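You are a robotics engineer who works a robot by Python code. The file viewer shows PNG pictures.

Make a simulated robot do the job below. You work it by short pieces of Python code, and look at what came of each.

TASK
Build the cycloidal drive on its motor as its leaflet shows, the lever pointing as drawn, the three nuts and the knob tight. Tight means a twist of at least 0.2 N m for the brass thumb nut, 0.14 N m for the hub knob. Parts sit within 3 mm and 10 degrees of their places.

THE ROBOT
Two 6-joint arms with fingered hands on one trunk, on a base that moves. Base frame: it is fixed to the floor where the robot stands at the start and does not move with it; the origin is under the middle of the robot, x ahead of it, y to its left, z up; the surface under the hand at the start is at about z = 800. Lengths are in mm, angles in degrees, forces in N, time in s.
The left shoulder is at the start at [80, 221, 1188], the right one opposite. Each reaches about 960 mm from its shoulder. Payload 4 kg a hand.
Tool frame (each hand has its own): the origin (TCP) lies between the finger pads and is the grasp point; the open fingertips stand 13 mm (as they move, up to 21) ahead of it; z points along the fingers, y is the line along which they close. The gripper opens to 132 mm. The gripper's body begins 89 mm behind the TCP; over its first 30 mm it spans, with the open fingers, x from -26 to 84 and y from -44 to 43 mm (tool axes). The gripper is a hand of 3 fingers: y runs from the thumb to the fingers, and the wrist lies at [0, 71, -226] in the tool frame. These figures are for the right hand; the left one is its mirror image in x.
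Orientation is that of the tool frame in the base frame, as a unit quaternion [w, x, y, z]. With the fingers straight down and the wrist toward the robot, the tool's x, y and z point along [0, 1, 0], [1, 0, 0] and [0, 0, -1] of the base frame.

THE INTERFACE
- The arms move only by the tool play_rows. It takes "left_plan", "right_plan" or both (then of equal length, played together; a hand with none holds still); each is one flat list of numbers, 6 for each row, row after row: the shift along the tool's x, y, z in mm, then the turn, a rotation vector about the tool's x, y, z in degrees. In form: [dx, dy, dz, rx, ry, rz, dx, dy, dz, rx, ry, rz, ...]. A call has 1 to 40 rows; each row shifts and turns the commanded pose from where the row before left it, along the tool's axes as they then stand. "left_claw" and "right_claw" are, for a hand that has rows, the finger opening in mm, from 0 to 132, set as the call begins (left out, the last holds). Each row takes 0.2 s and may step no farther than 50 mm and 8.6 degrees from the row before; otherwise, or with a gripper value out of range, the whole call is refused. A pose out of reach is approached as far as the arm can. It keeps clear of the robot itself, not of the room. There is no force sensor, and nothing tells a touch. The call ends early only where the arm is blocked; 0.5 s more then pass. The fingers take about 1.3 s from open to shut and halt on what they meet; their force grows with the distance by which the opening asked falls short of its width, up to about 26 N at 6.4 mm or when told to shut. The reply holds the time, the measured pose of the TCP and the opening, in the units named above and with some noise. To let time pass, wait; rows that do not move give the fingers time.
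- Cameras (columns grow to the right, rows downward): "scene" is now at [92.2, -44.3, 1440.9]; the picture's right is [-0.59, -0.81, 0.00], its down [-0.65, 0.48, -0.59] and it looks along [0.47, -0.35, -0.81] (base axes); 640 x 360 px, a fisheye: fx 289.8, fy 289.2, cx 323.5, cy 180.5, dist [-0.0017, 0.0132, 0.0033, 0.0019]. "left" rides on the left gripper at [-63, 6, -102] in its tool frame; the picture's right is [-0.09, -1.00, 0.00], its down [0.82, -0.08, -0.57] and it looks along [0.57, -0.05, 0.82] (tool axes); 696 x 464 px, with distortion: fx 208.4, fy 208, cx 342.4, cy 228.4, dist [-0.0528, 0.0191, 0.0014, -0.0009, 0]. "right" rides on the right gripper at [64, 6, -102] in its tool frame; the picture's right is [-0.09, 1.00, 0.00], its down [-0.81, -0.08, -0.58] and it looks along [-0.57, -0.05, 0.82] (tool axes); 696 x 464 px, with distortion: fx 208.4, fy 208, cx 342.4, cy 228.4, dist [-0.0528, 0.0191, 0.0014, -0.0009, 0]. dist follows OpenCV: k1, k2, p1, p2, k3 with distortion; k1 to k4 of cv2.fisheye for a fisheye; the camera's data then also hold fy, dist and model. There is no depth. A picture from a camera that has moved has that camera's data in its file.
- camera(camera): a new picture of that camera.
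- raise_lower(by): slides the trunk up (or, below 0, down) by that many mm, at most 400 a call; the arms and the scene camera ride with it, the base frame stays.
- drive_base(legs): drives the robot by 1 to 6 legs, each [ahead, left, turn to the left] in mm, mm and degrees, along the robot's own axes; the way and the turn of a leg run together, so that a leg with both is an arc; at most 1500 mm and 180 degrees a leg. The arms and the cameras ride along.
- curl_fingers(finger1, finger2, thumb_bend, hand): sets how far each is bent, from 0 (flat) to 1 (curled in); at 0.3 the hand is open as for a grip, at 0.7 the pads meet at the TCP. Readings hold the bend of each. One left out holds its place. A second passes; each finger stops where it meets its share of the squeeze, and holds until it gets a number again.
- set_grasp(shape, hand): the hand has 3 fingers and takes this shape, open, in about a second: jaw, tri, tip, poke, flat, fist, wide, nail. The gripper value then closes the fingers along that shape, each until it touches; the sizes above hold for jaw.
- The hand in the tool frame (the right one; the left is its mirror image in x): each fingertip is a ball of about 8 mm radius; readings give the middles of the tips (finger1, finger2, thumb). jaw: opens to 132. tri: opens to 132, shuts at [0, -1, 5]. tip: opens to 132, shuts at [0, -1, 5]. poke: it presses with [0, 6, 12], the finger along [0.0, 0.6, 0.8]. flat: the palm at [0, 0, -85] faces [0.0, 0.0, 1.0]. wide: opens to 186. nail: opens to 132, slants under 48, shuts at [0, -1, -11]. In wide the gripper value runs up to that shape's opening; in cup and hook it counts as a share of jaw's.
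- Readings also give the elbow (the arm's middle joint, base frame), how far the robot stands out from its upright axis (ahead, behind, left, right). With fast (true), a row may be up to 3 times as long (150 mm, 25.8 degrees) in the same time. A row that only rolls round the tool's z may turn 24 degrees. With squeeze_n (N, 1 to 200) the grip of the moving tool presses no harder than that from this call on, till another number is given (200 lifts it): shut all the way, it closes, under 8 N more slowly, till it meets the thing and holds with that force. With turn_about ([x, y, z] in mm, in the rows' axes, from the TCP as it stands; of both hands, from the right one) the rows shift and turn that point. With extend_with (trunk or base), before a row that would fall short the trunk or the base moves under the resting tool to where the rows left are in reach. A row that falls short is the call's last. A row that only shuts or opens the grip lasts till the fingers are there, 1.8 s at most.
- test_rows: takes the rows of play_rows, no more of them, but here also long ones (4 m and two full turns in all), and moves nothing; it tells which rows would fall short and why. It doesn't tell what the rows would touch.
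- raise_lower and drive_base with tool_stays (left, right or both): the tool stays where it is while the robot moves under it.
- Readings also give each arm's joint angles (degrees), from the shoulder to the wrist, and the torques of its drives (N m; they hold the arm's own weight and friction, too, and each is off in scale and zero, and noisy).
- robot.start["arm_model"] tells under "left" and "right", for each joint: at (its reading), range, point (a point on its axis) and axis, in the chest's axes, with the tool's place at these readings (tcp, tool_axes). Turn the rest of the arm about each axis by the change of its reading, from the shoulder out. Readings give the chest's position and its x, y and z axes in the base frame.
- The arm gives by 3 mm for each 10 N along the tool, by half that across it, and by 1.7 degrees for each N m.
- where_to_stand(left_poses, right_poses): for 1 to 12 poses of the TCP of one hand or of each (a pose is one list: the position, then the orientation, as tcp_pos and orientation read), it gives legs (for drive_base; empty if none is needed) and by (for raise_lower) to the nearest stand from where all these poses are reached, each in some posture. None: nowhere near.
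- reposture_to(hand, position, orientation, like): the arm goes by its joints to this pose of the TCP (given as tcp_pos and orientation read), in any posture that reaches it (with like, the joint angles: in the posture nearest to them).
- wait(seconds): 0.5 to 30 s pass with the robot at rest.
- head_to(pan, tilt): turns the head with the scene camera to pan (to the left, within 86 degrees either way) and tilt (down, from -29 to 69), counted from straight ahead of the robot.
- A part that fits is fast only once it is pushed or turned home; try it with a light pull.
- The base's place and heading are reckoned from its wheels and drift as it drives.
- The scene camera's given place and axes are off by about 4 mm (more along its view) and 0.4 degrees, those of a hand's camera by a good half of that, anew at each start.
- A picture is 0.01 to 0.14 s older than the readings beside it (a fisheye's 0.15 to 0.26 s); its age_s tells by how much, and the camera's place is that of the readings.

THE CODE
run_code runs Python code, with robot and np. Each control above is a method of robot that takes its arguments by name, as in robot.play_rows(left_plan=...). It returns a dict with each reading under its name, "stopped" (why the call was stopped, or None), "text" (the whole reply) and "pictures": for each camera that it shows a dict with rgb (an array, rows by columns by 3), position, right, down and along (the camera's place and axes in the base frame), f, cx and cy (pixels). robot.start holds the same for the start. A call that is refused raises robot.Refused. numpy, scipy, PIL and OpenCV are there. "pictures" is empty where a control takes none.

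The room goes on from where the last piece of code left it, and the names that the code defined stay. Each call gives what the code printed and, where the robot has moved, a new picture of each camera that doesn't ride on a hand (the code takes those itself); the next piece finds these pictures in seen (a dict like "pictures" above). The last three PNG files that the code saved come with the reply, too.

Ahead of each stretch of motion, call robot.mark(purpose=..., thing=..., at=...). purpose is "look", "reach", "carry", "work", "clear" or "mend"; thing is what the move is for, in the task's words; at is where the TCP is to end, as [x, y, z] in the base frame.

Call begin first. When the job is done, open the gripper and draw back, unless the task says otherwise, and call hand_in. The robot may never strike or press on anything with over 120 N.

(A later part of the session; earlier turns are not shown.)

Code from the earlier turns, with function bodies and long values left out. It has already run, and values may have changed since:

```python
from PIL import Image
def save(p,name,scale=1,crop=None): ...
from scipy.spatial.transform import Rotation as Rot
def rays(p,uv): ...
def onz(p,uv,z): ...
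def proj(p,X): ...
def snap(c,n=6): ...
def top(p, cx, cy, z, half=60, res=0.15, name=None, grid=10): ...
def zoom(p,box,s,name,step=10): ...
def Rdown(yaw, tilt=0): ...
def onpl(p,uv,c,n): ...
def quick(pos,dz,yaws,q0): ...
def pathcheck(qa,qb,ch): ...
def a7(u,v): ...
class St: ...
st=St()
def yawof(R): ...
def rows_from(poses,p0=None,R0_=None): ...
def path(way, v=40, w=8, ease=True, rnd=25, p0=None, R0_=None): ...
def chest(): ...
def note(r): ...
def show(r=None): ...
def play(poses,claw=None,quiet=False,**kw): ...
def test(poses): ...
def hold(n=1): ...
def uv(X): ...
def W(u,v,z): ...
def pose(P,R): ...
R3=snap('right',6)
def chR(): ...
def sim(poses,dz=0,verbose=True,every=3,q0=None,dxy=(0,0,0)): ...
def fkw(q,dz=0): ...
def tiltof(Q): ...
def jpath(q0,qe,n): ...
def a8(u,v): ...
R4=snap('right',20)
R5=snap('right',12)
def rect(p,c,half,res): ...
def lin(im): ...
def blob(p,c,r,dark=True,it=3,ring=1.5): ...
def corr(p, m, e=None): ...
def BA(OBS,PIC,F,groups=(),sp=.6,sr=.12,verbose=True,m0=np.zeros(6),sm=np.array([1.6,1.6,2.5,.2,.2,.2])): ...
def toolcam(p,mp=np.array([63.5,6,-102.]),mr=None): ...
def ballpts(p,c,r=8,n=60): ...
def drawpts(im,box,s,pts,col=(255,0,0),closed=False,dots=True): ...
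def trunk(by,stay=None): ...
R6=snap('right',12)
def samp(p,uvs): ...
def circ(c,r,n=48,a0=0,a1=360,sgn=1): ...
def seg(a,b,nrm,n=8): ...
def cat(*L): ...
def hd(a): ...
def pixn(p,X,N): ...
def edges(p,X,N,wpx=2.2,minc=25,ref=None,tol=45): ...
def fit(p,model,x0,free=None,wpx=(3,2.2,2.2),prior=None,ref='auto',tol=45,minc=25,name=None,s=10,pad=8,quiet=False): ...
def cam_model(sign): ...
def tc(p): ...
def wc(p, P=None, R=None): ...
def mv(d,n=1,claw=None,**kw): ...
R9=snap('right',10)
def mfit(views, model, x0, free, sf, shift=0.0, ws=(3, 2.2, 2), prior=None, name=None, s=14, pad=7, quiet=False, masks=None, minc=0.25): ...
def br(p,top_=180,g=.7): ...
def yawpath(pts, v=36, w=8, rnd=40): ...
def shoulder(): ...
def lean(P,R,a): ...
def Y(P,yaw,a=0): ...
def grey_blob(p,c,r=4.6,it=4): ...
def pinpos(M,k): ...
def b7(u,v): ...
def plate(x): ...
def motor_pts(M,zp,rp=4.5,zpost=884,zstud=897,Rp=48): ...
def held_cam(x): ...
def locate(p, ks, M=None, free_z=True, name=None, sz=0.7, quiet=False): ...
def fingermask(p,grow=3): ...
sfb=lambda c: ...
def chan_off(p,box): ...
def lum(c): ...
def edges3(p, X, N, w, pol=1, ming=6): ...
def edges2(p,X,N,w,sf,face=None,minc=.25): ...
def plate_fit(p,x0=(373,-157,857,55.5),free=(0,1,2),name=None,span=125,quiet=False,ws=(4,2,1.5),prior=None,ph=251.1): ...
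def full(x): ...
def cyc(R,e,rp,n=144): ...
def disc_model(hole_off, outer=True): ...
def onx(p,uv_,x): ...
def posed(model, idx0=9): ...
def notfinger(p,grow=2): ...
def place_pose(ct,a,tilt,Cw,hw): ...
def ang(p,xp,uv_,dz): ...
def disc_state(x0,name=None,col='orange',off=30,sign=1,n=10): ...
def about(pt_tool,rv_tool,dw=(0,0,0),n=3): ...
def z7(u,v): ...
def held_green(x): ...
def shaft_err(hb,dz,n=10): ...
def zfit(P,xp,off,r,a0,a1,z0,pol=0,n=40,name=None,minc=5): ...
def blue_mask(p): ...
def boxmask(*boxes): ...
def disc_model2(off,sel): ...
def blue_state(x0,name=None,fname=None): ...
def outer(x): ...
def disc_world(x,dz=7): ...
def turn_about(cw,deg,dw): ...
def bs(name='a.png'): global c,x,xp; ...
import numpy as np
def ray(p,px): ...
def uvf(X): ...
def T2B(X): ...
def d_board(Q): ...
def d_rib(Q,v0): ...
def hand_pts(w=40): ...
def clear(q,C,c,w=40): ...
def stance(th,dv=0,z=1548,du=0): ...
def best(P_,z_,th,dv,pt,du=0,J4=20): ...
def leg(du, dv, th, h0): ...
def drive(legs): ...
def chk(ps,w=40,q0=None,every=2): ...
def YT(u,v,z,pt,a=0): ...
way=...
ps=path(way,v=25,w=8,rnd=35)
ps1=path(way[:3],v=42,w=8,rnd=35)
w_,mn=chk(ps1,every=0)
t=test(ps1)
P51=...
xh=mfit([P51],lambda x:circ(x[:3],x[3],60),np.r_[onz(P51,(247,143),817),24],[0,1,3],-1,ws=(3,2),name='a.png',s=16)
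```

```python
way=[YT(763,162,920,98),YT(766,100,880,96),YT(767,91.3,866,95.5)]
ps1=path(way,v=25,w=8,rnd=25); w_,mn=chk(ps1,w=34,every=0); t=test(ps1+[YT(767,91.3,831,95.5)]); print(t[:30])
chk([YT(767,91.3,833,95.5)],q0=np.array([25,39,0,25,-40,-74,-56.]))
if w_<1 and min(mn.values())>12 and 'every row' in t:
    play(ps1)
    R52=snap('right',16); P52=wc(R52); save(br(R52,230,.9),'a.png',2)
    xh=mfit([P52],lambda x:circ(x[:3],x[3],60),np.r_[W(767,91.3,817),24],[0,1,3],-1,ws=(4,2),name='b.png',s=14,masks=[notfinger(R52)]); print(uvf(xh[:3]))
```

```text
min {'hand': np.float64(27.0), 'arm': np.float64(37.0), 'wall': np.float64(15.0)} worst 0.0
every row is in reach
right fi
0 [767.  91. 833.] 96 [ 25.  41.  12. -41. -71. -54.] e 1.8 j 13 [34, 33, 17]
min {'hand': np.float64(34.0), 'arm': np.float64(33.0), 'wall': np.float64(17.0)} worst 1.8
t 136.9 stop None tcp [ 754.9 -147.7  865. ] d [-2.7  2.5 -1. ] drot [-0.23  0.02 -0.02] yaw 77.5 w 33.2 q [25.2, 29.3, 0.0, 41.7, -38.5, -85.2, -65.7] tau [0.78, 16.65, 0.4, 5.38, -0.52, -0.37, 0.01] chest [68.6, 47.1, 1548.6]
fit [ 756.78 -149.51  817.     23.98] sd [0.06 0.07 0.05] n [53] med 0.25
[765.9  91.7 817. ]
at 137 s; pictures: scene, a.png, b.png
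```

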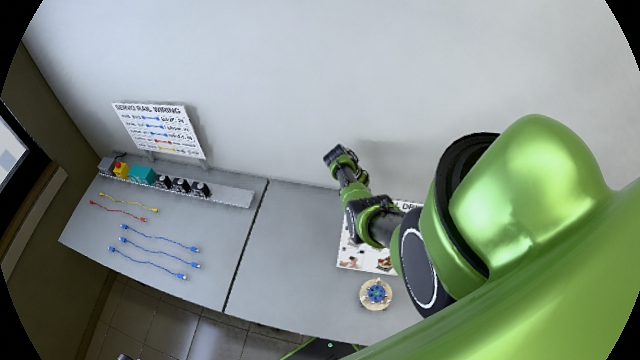

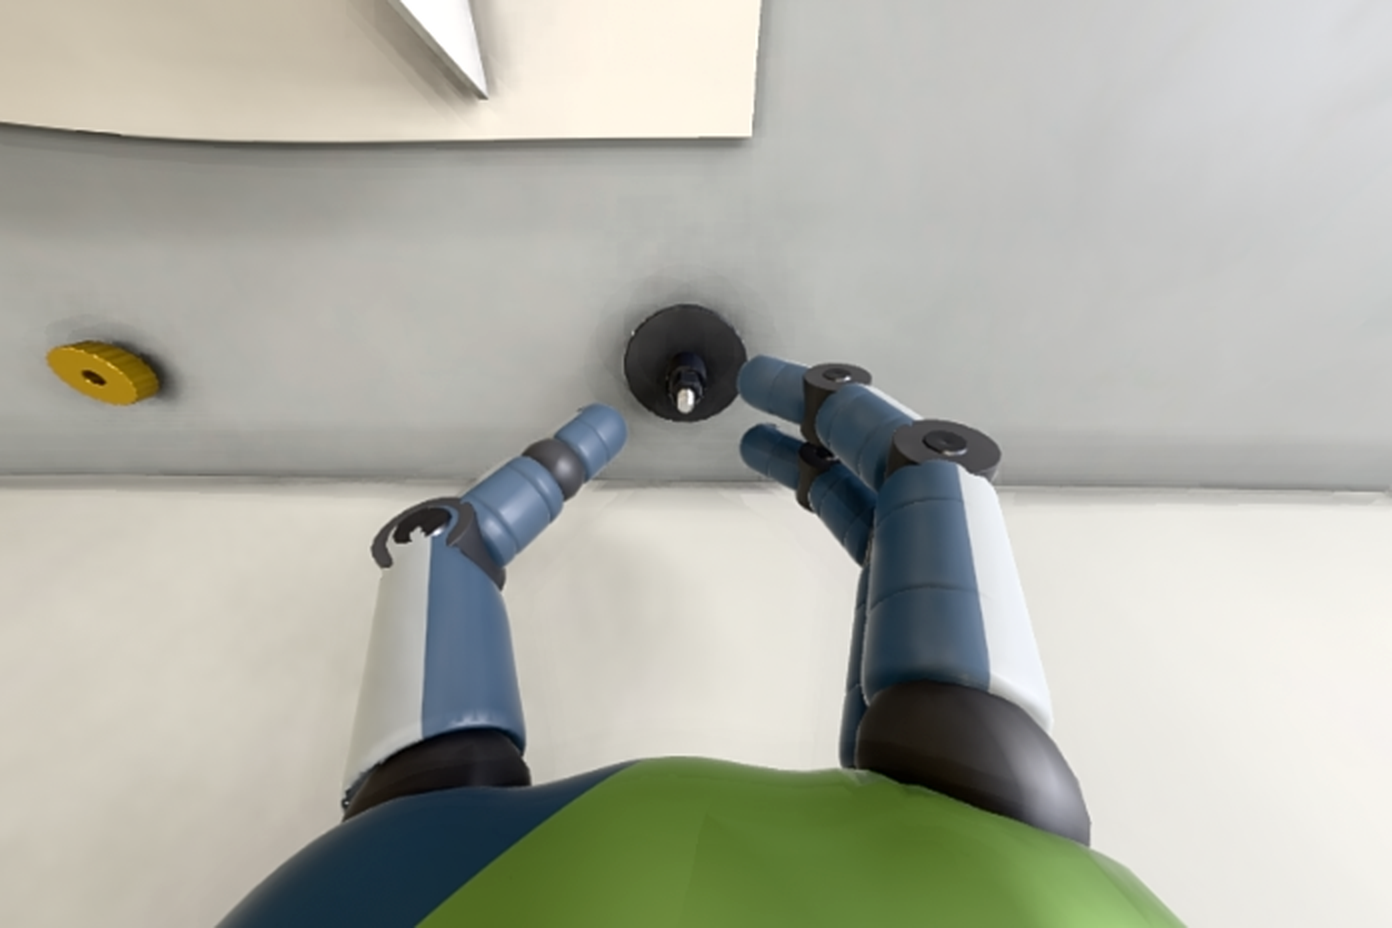

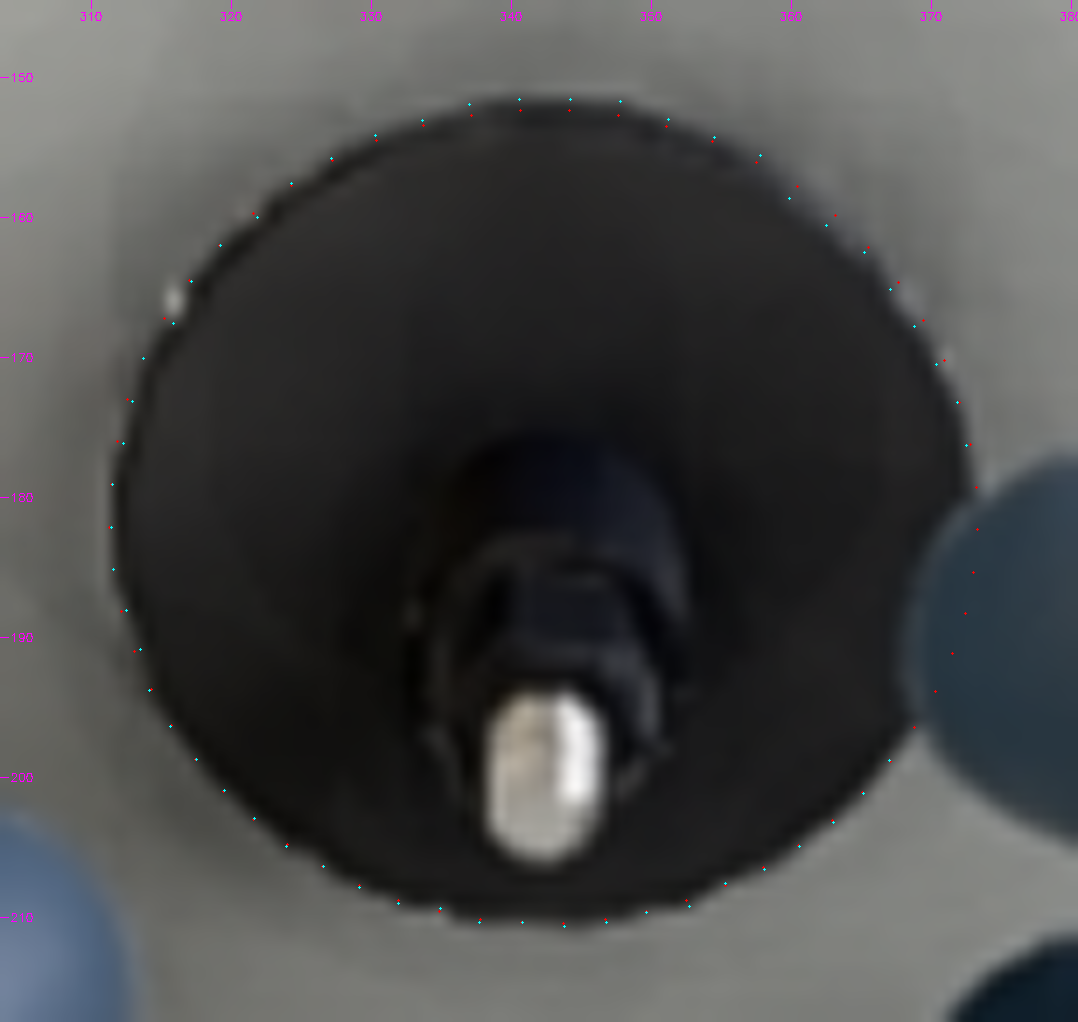

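```python
from scipy.optimize import minimize
def cyl_poly(p,c,r,z0,z1,n=36,a0=0):
    a=np.radians(a0)+np.arange(n)*2*np.pi/n; X=np.c_[c[0]+r*np.cos(a),c[1]+r*np.sin(a)]
    u=proj(p,np.vstack([np.c_[X,np.full(n,z0)],np.c_[X,np.full(n,z1)]])); return u
import cv2
def hub_draw(p,x,box,s):
    im=zoom(br(p,230,1),box,s,None); b=np.array(box); c=x[:2]
    parts=[(c,x[9],x[3],x[4],36,0),(c,7.3,x[4],x[5],36,0),(c,6.2,x[5],x[6],6,x[10]),(c,2.5,x[6],x[7],18,0)]+[(c+18*hd(x[8]+60*k)[:2],x[11],x[2],x[3],12,0) for k in range(6)]
    for cc,r,z0,z1,n,a0 in parts:
        u=(cyl_poly(p,cc,r,z0,z1,n,a0)-b[:2]+.5)*s; h=cv2.convexHull(u.astype(np.float32)); cv2.polylines(im,[np.round(h).astype(np.int32)],True,(255,0,0),1)
    return im
Hc=W(763.5,88.5,0)
def hgt(p,px,c):
    o=np.array(p['position']); d=rays(p,px)[0]; t=((c[:2]-o[:2])@d[:2])/(d[:2]@d[:2]); X=o+d*t; return round(X[2],1),round(float(np.cross(np.r_[d[:2],0],np.r_[c[:2]-o[:2],0])[2]/np.linalg.norm(d[:2])),1)
for p,pts in ((R5,((105,304.7),(95.5,314.3),(89.3,319.8),(81.5,325.8))),(R6,((69.5,336),(56.5,347.5),(46.5,355.6),(34.3,365.3)))):
    print([hgt(p,px,Hc) for px in pts])
x0=np.r_[Hc[:2],800,813.5,817,830,838.5,848,2,23.7,32,2.3]
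ims=[hub_draw(R6,x0,(25,305,110,370),9),hub_draw(R9,x0,(0,335,90,400),9)]
Image.fromarray(np.hstack(ims)).save('a.png')
x1=x0.copy(); x1[:2]=[757.3,-149.6]
im=zoom(br(R52,90,.6),(322,168,364,212),24,None,step=5); b=np.array((322,168,364,212))
for r,z in ((7.3,817),(7.3,830),(2.5,848)): drawpts(im,b,24,proj(P52,circ(np.r_[x1[:2],z],r)[0]))
for z in (830,838.5): drawpts(im,b,24,proj(P52,np.array([np.r_[x1[:2],z]+6.2*hd(32+60*k) for k in range(6)])),(0,255,0),True,False)
Image.fromarray(im).save('b.png')
```

```text
[(np.float64(817.2), 1.3), (np.float64(831.2), 0.4), (np.float64(838.9), 0.4), (np.float64(847.2), 1.2)]
[(np.float64(817.7), 0.7), (np.float64(830.1), 0.4), (np.float64(838.1), 0.6), (np.float64(846.9), 0.8)]
at 137 s; pictures: a.png, b.png
```

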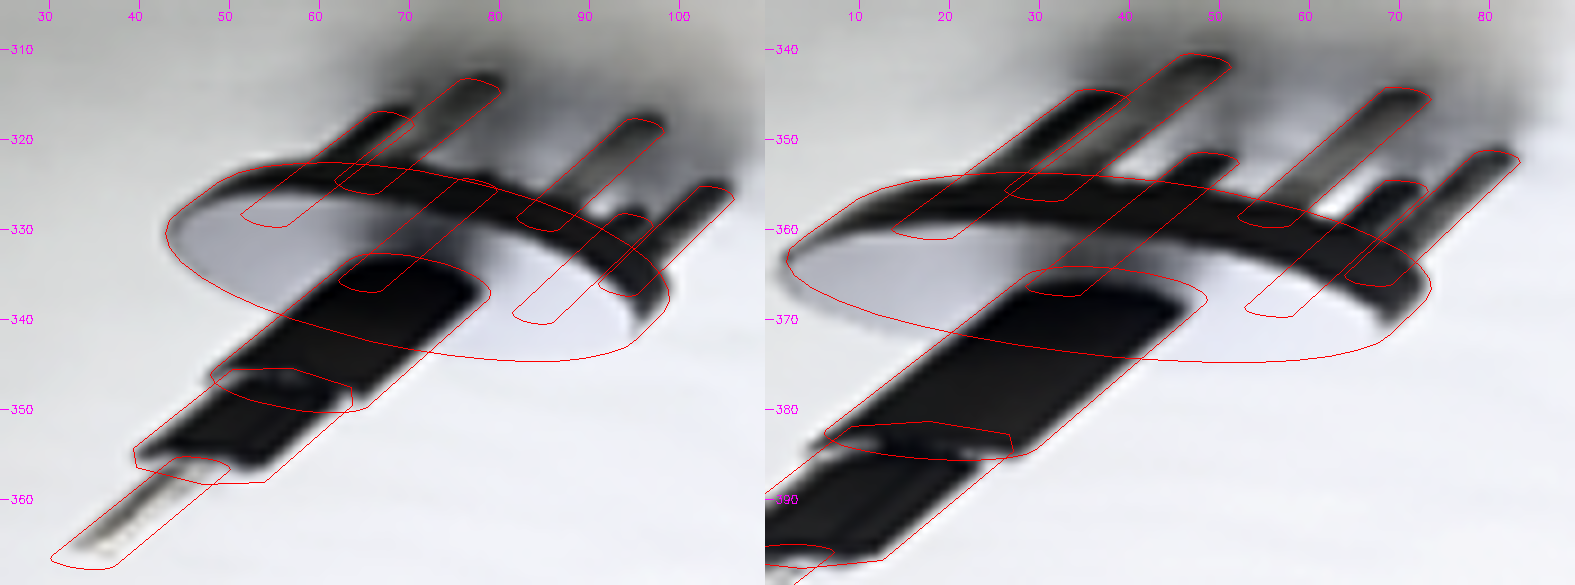

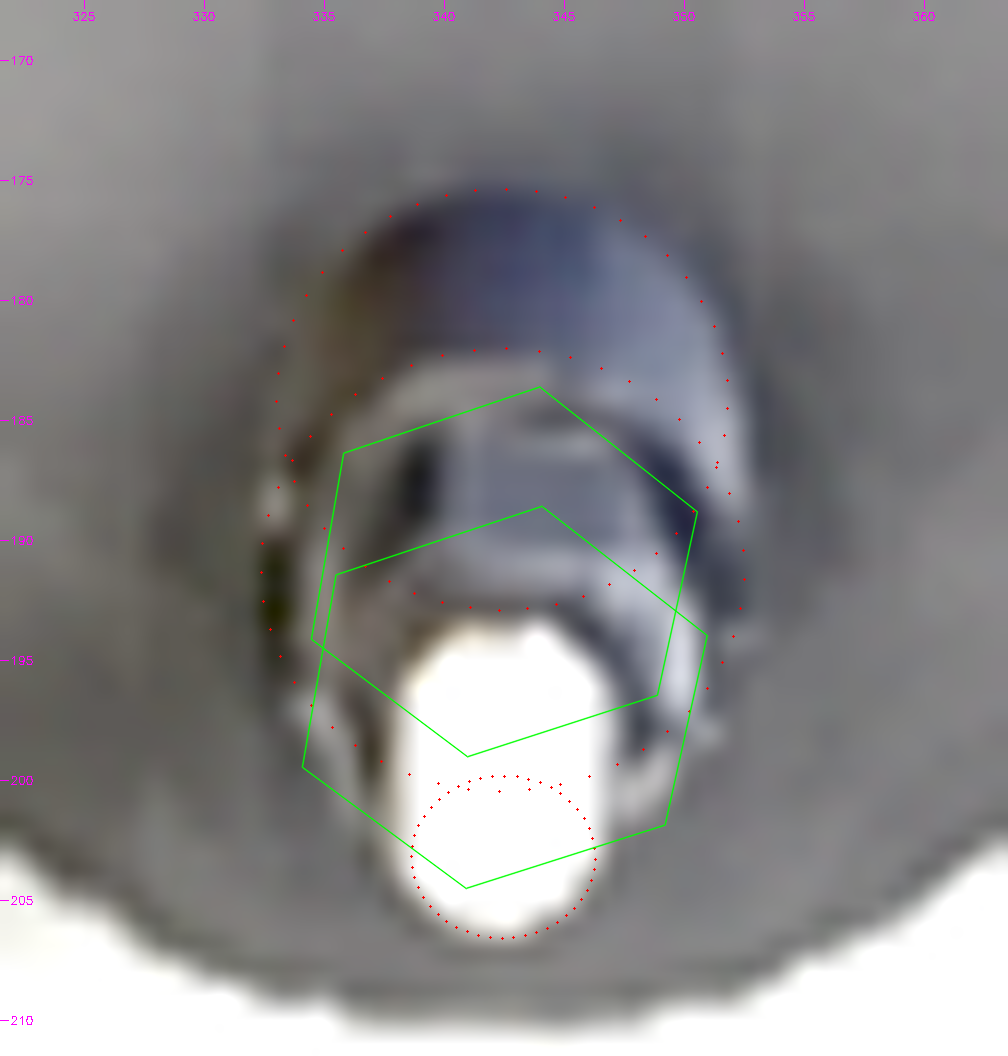

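```python
ims=[top(p,580,-640,806,half=50,res=0.14,grid=10) for p in (R4,R6)]
Image.fromarray(np.hstack(ims)).save('a.png')
zoom(br(R3,240,1),(530,85,610,150),14,'b.png')
```

```text
at 137 s; pictures: a.png, b.png
```

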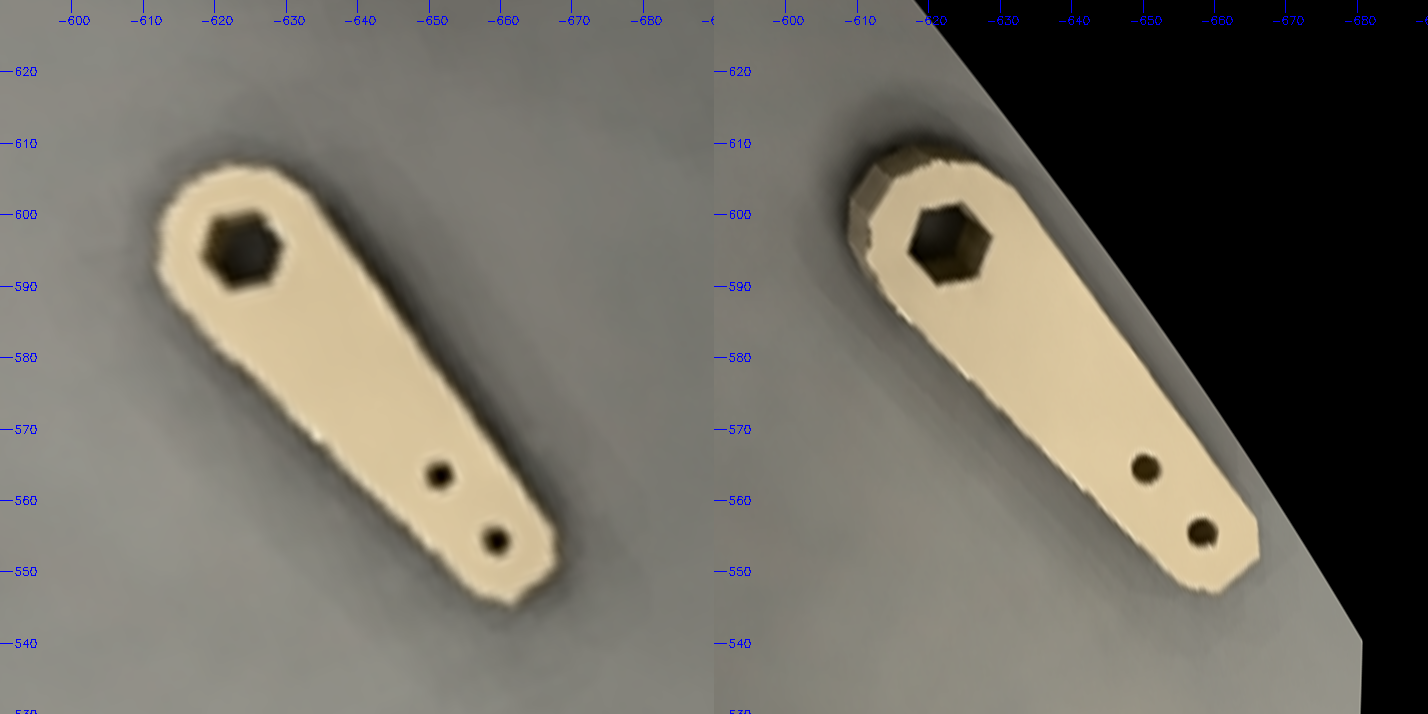

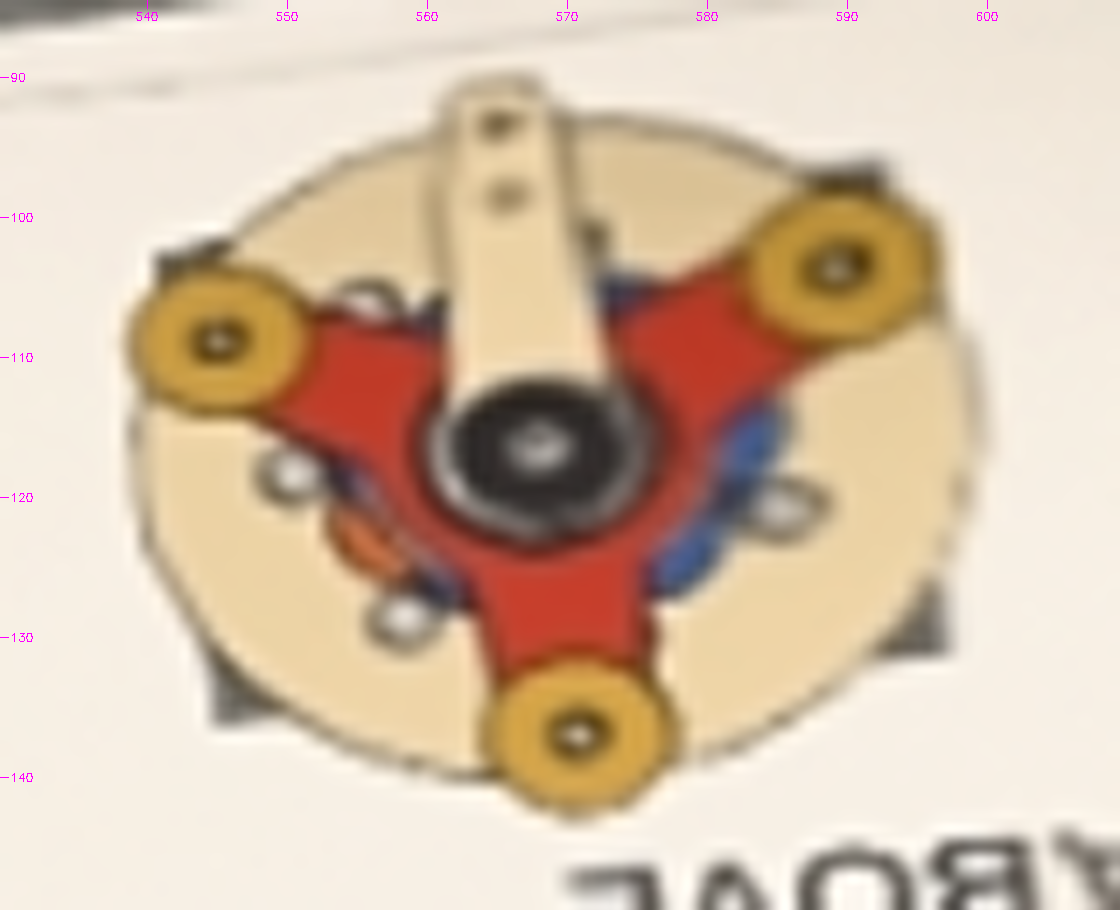

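```python
Rg=Rdown(79.0); HC=np.array([757.3,-149.5,0]); Pg=HC-2.8*Rg[:,1]
ps=path([(Pg+[0,0,850],Rg),(Pg+[0,0,834.2],Rg)],v=8); chk(ps,w=34,every=1); t=test(ps); print(t[:30])
def flange(x):
    # x: centre of the flange's top (3), r, tilts(2): far half of the top edge, near half of the bottom edge; in the tool frame (z down)
    a=circ(np.zeros(3),x[3],40,95,265); b=circ(np.array([0,0,3.8]),x[3],40,-75,75); X,N=cat(a,b)
    R=Rot.from_rotvec(np.radians([x[4],x[5],0])).as_matrix(); return X@R.T+x[:3],N@R.T
if 'every row' in t:
    play(ps)
    R53=snap('right',16); zoom(br(R53,120,.6),(290,160,400,250),12,'a.png')
    xf=mfit([tc(R53)],flange,np.r_[0,2.8,17,23.7,0,0],[0,1,2],-1,ws=(3,2),name='b.png',masks=[notfinger(R53)])
```

```text
0 [767.  91. 862.] 96 [ 25.  31.  37. -39. -83. -65.] e 0.0 j 4 [36, 35, 15]
1 [767.  90. 854.] 97 [ 25.  32.  34. -39. -81. -64.] e 0.0 j 3 [34, 31, 15]
2 [767.  89. 846.] 97 [ 25.  34.  30. -39. -78. -62.] e 0.0 j 4 [32, 28, 15]
3 [767.  89. 838.] 97 [ 25.  37.  23. -40. -75. -60.] e 0.0 j 7 [32, 28, 15]
4 [767.  89. 834.] 97 [ 25.  40.  16. -41. -72. -57.] e 0.0 j 7 [32, 30, 15]
min {'hand': np.float64(32.0), 'arm': np.float64(28.0), 'wall': np.float64(15.0)} worst 0.0
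every row is in reach
right fi
t 138.3 stop None tcp [ 754.3 -148.6  833.8] d [-2.5  3.6 -0.4] drot [-0.22  0.14 -0.14] yaw 78.9 w 33.2 q [25.3, 35.8, 0.0, 23.7, -40.1, -75.6, -59.5] tau [0.92, 17.75, 0.49, 3.81, -0.43, -0.26, 0.02] chest [68.3, 47.1, 1548.6]
fit [ 0.33  1.83 16.56 23.7   0.    0.  ] sd [0.1  0.07 0.19] n [54] med 0.2
at 138 s; pictures: scene, a.png, b.png
```

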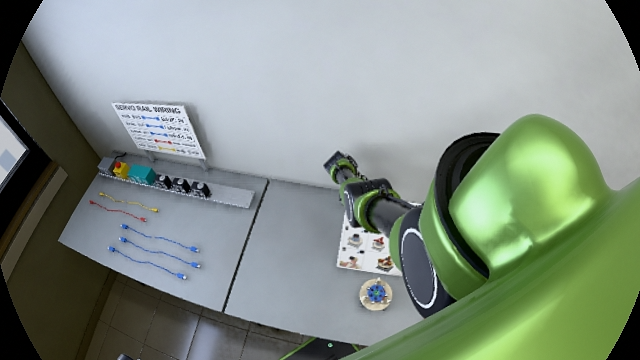

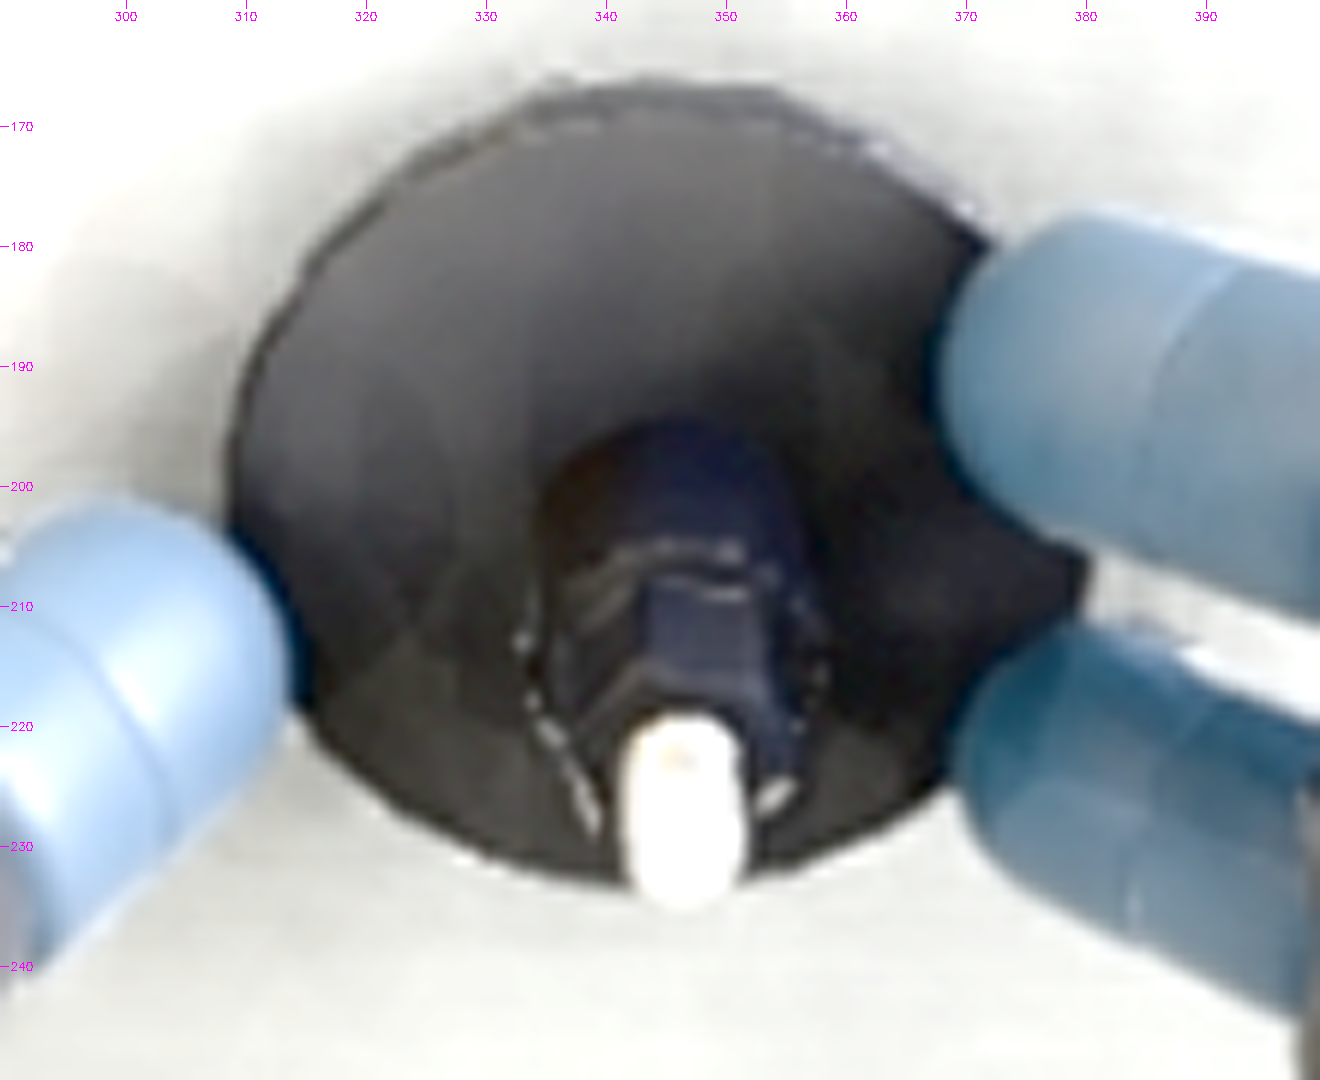

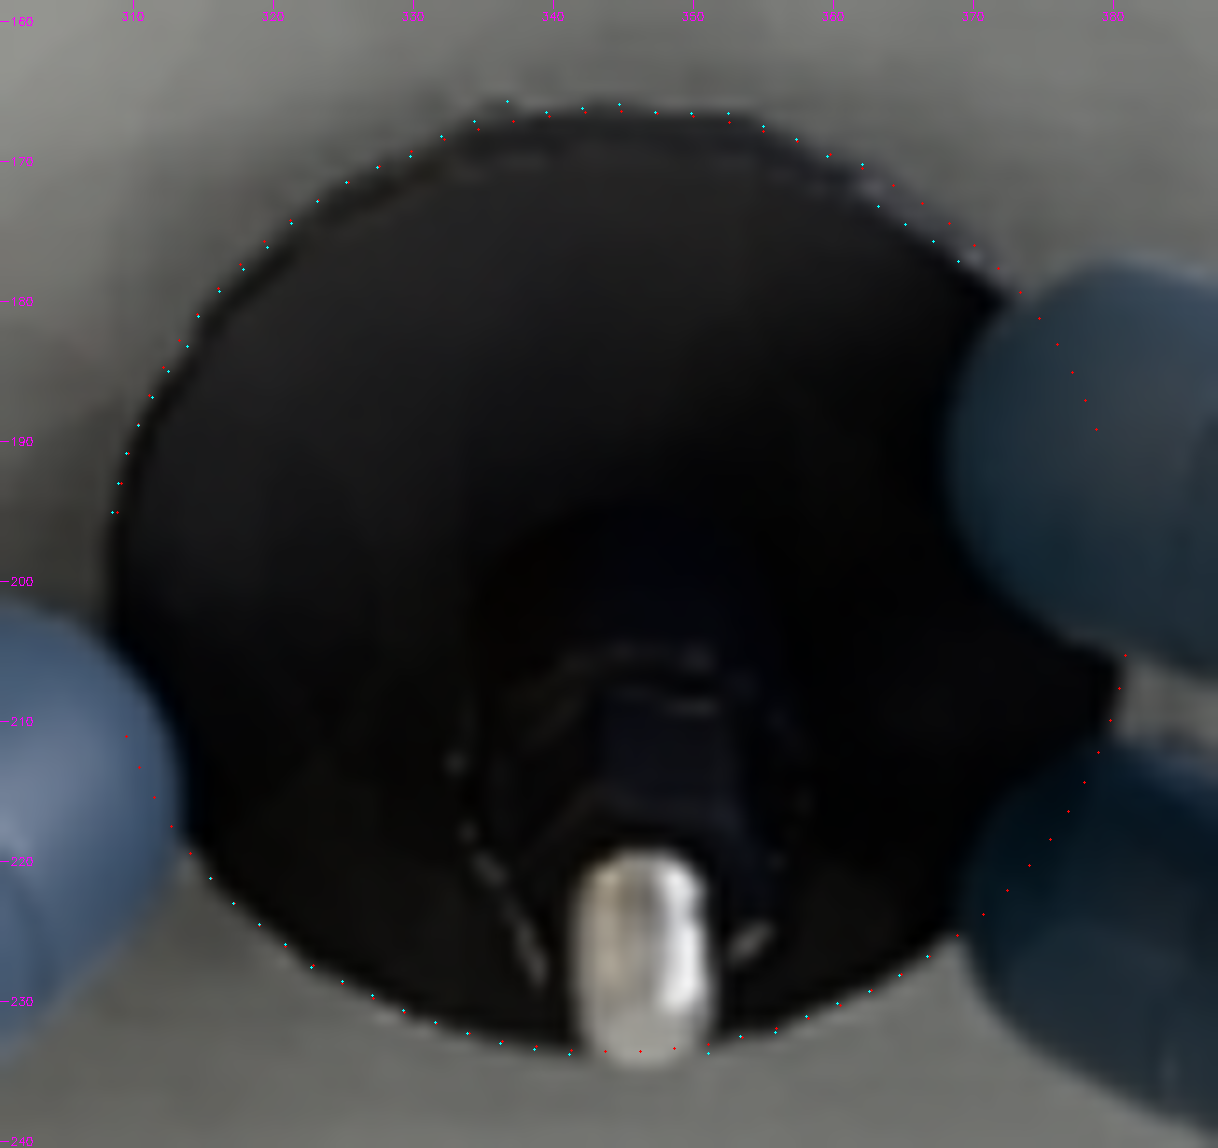

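```python
p1=st.p+st.R@[0.3,-0.6,0]
play([(p1,st.R),(p1,st.R),(p1+[0,0,-1.3],st.R)],claw=17)
play(hold(1),claw=0,squeeze_n=12); print(st.r['right_fingertips'])
R54=snap('right',12)
robot.mark(purpose='carry',thing='hub',at=[373.5,-157.5,893])
play(path([(st.p+[0,0,22],st.R)],v=8)); print(st.r['right_fingertips'])
R55=snap('right',24)
Image.fromarray(np.hstack([zoom(br(p,120,.6),(300,160,390,245),8,None) for p in (R54,R55)])).save('a.png')
FM=boxmask((280,198,333,250),(352,175,420,245),(338,215,356,245))
for p in (R54,R55): xf=mfit([tc(p)],flange,np.r_[0,2.8,16,23.7,0,0],[0,1,2],-1,ws=(3,2),name='b.png',masks=[FM])
```

```text
t 140.0 stop None tcp [ 754.5 -150.5  831.5] d [-1.9  2.3 -1.4] drot [-0.22  0.14 -0.14] yaw 78.9 w 15.0 q [25.4, 36.1, 0.0, 22.8, -40.3, -75.1, -59.2] tau [0.58, 16.97, 0.54, 4.43, -0.32, -0.3, -0.02] chest [68.6, 47.1, 1548.6]
t 141.0 stop None tcp [ 754.4 -150.4  831.7] d [-2.   2.4 -1.2] drot [-0.22  0.14 -0.14] yaw 78.9 w 10.9 q [25.4, 36.0, 0.0, 23.0, -40.3, -75.1, -59.2] tau [0.93, 17.13, 0.57, 3.59, -0.26, -0.3, -0.03] chest [68.3, 47.2, 1548.6]
[[11.9, 9.0, 4.7], [-12.7, 10.7, 4.2], [0.3, -10.9, 2.7]]
t 142.2 stop None tcp [ 753.4 -149.9  854.8] d [-3.   2.9 -0.1] drot [-0.21  0.25 -0.14] yaw 78.9 w 10.1 q [25.4, 30.1, 0.0, 38.1, -39.1, -82.3, -65.2] tau [0.61, 17.46, 0.43, 5.25, -0.44, -0.41, -0.03] chest [68.6, 47.0, 1548.6]
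[[11.9, 9.0, 4.7], [-12.7, 10.7, 4.2], [0.3, -10.9, 2.7]]
fit [ 0.07  2.9  14.88 23.7   0.    0.  ] sd [0.13 0.08 0.34] n [33] med 0.15
fit [ 0.24  2.89 14.73 23.7   0.    0.  ] sd [0.12 0.07 0.33] n [34] med 0.09
at 142 s; pictures: scene, a.png, b.png
```

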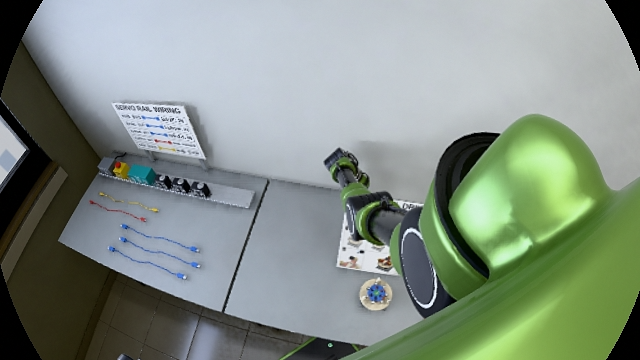

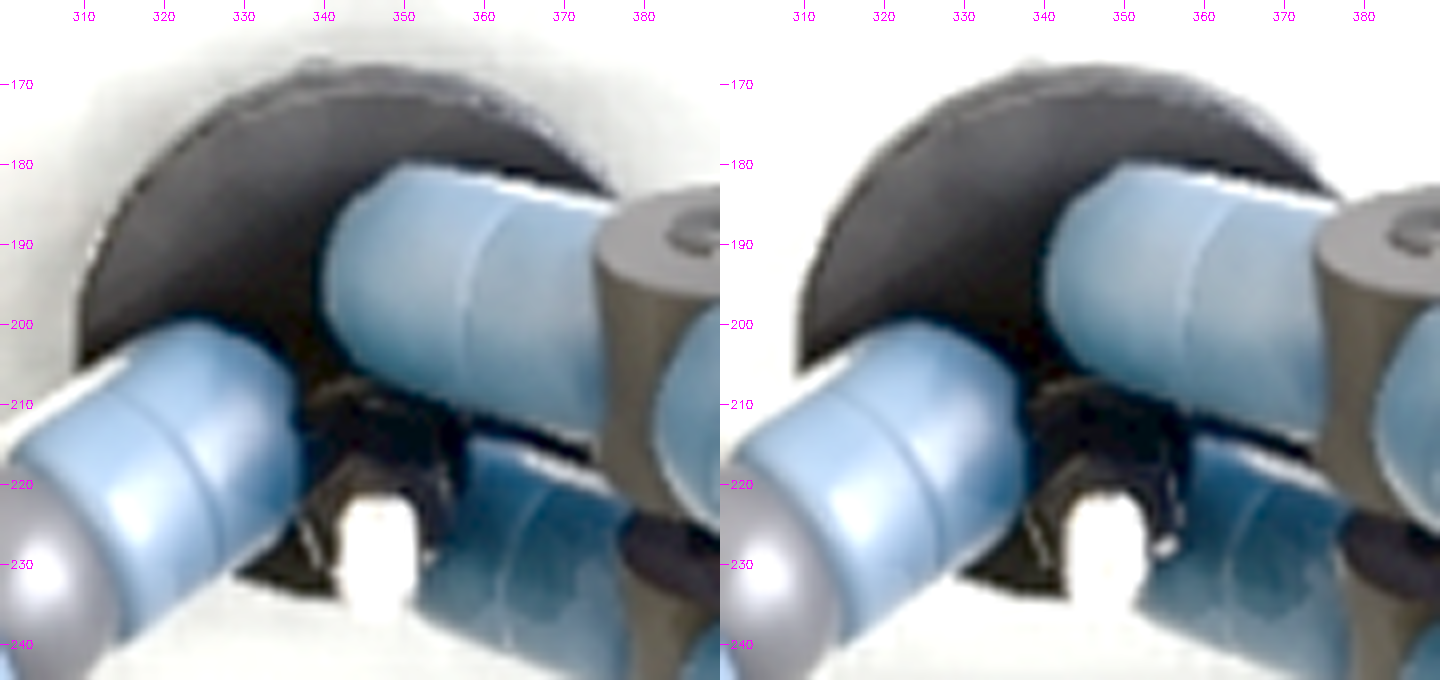

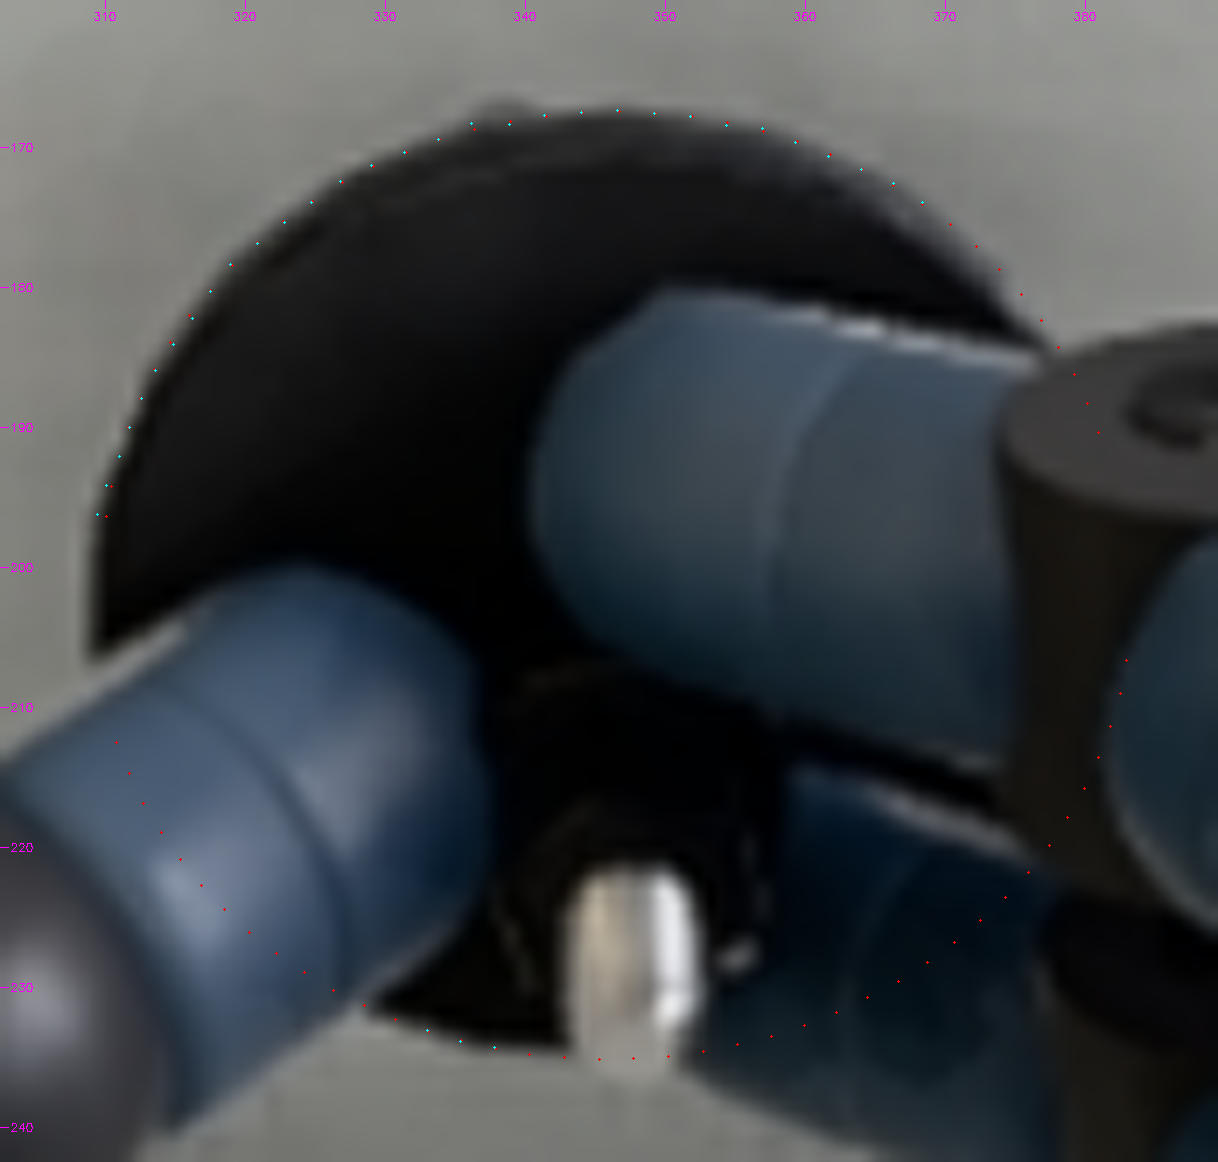

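```python
x0=np.array(st.r['robot x, y, heading'],float); x1=np.array([-5.4,-206.5,-18.1])
Rz=Rot.from_euler('z',x0[2]-x1[2],degrees=True).as_matrix()
Pm=np.array([373.5,-157.5,955.]); Ppre=Rz@(Pm-np.r_[x1[:2],0])+np.r_[x0[:2],0]; Rpre=Rz@Rdown(119.3); print(uv(Ppre),yawof(Rpre))
way=[YT(766,95,880,97),YT(763,162,922,98),YT(742,205,975,106,4),YT(640,258,995,135,8),YT(420,330,975,165,3),(Ppre,Rpre)]
ps=path(way[:3],v=24,w=8,rnd=25,ease=False); 
ps=ps+path(way[3:],v=40,w=8,rnd=35,p0=ps[-1][0],R0_=ps[-1][1],ease=False)
ps=ps[:-1]+[((ps[-2][0]*.35+ps[-1][0]*.65),ps[-1][1]),ps[-1]]
w_,mn=chk(ps,w=12,every=3); t=test(ps); print(t[:30])
if w_<1 and min(mn.values())>12 and 'every row' in t:
    play(ps); print(st.r['right_fingertips'])
    R56=snap('right',16); zoom(br(R56,120,.6),(300,160,390,245),10,'a.png')
```

```text
[169. 426. 955.] 165.9
0 [766.  95. 876.] 97 [ 25.  29.  43. -39. -86. -68.] e 0.0 j 5 [38, 41, 16]
3 [763. 148. 913.] 98 [ 19.  30.  48. -37. -93. -68.] e 0.0 j 2 [33, 82, 19]
6 [748. 192. 959.] 104 [ 14.  26.  63. -38. -99. -73.] e 0.0 j 6 [35, 121, 39]
9 [689. 233. 985.] 121 [  6.  16.  82. -41. -98. -84.] e 0.0 j 7 [54, 158, 103]
12 [598. 272. 991.] 141 [ -6.   6.  96. -41. -95. -92.] e 0.0 j 4 [98, 215, 182]
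15 [490. 307. 981.] 155 [-21.   1. 101. -41. -96. -93.] e 0.0 j 5 [165, 285, 283]
18 [382. 344. 972.] 168 [-37.   1. 100. -41. -99. -91.] e 0.0 j 6 [250, 322, 388]
21 [276. 385. 963.] 176 [ -52.    6.   92.  -41. -103.  -85.] e 0.0 j 5 [343, 339, 494]
24 [182. 421. 956.] 184 [ -62.   14.   80.  -39. -103.  -81.] e 0.0 j 3 [428, 373, 545]
25 [169. 426. 955.] 184 [ -64.   16.   77.  -39. -103.  -80.] e 0.0 j 2 [439, 380, 551]
min {'hand': np.float64(28.0), 'arm': np.float64(41.0), 'wall': np.float64(16.0)} worst 0.0
every row is in reach
right fi
t 148.5 stop None tcp [291.8 357.2 952.1] d [-0.7  4.6 -2.9] drot [-0.16  0.02 -0.28] yaw 165.6 w 7.5 q [-63.7, 15.9, 0.0, 77.3, -39.2, -103.1, -79.0] tau [1.1, 13.79, 0.41, 6.18, -0.48, -0.11, -0.06] chest [67.7, 47.8, 1548.7]
[[11.9, 9.0, 4.7], [-11.7, 10.9, 4.6], [0.5, -8.7, 3.4]]
at 148 s; pictures: scene, a.png
```

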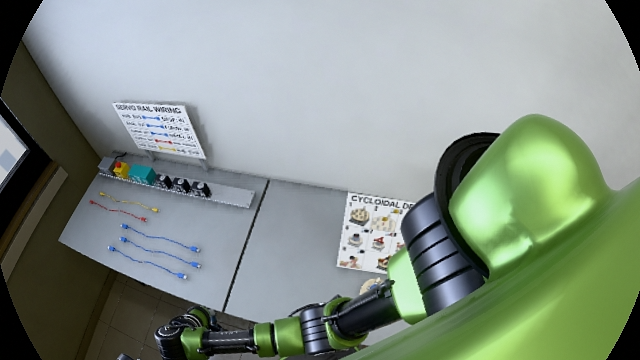

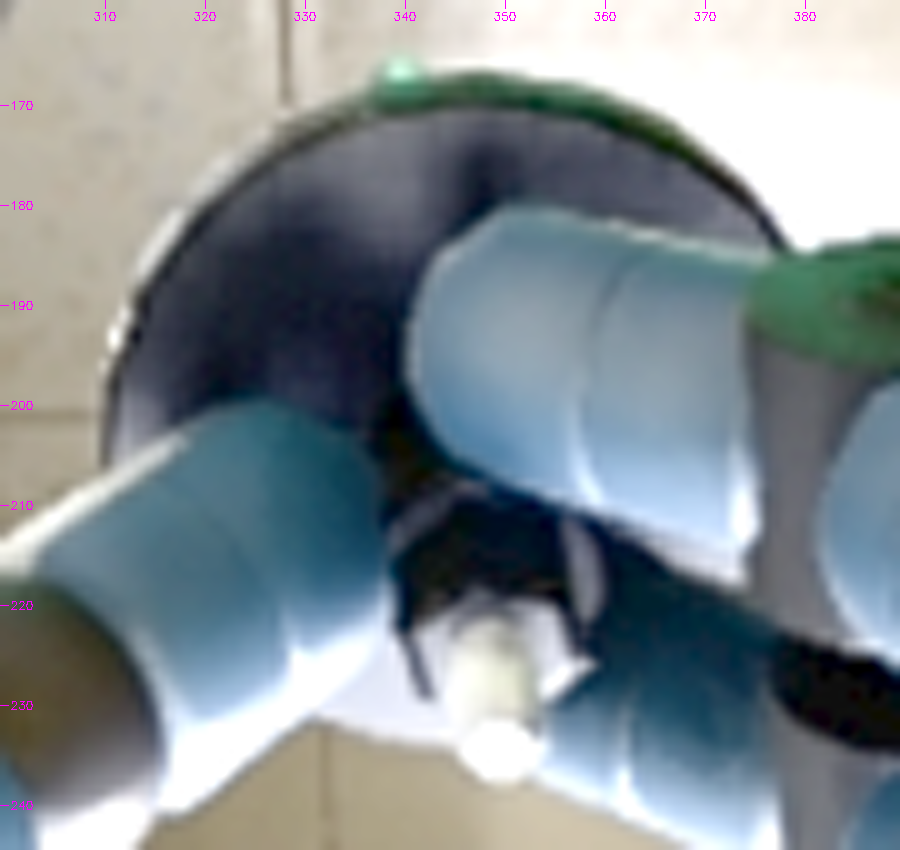

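```python
def hubpts(x):
    R=Rot.from_rotvec(np.radians([x[4],x[5],0])).as_matrix()
    L=[circ(np.zeros(3),23.7,90)[0],circ(np.array([0,0,3.8]),23.7,40,-75,75)[0],circ(np.array([0,0,-13.]),7.3,24)[0],circ(np.array([0,0,-30.3]),2.5,14)[0]]
    L+=[np.array([5.8*hd(x[6]+60*k)+[0,0,-21.2] for k in range(6)])]+[circ(18*hd(x[6]+60*k)+[0,0,17.3],2.3,12)[0] for k in (0,)]
    return np.vstack(L)@R.T+x[:3]
def hubshow(p,x,box=(300,160,390,245),s=8,t=120):
    im=zoom(br(p,t,.6),box,s,None); drawpts(im,np.array(box),s,proj(tc(p),hubpts(x))); return im
xa=np.r_[0.24,2.89,14.73,23.7,0,0,-13]
Image.fromarray(np.hstack([hubshow(R55,xa),hubshow(R56,xa,t=200)])).save('a.png')
Image.fromarray(np.hstack([zoom(br(p,240,1),(325,160,370,245),14,None,step=5) for p in (R55,R56)])).save('b.png')
```

```text
at 148 s; pictures: a.png, b.png
```

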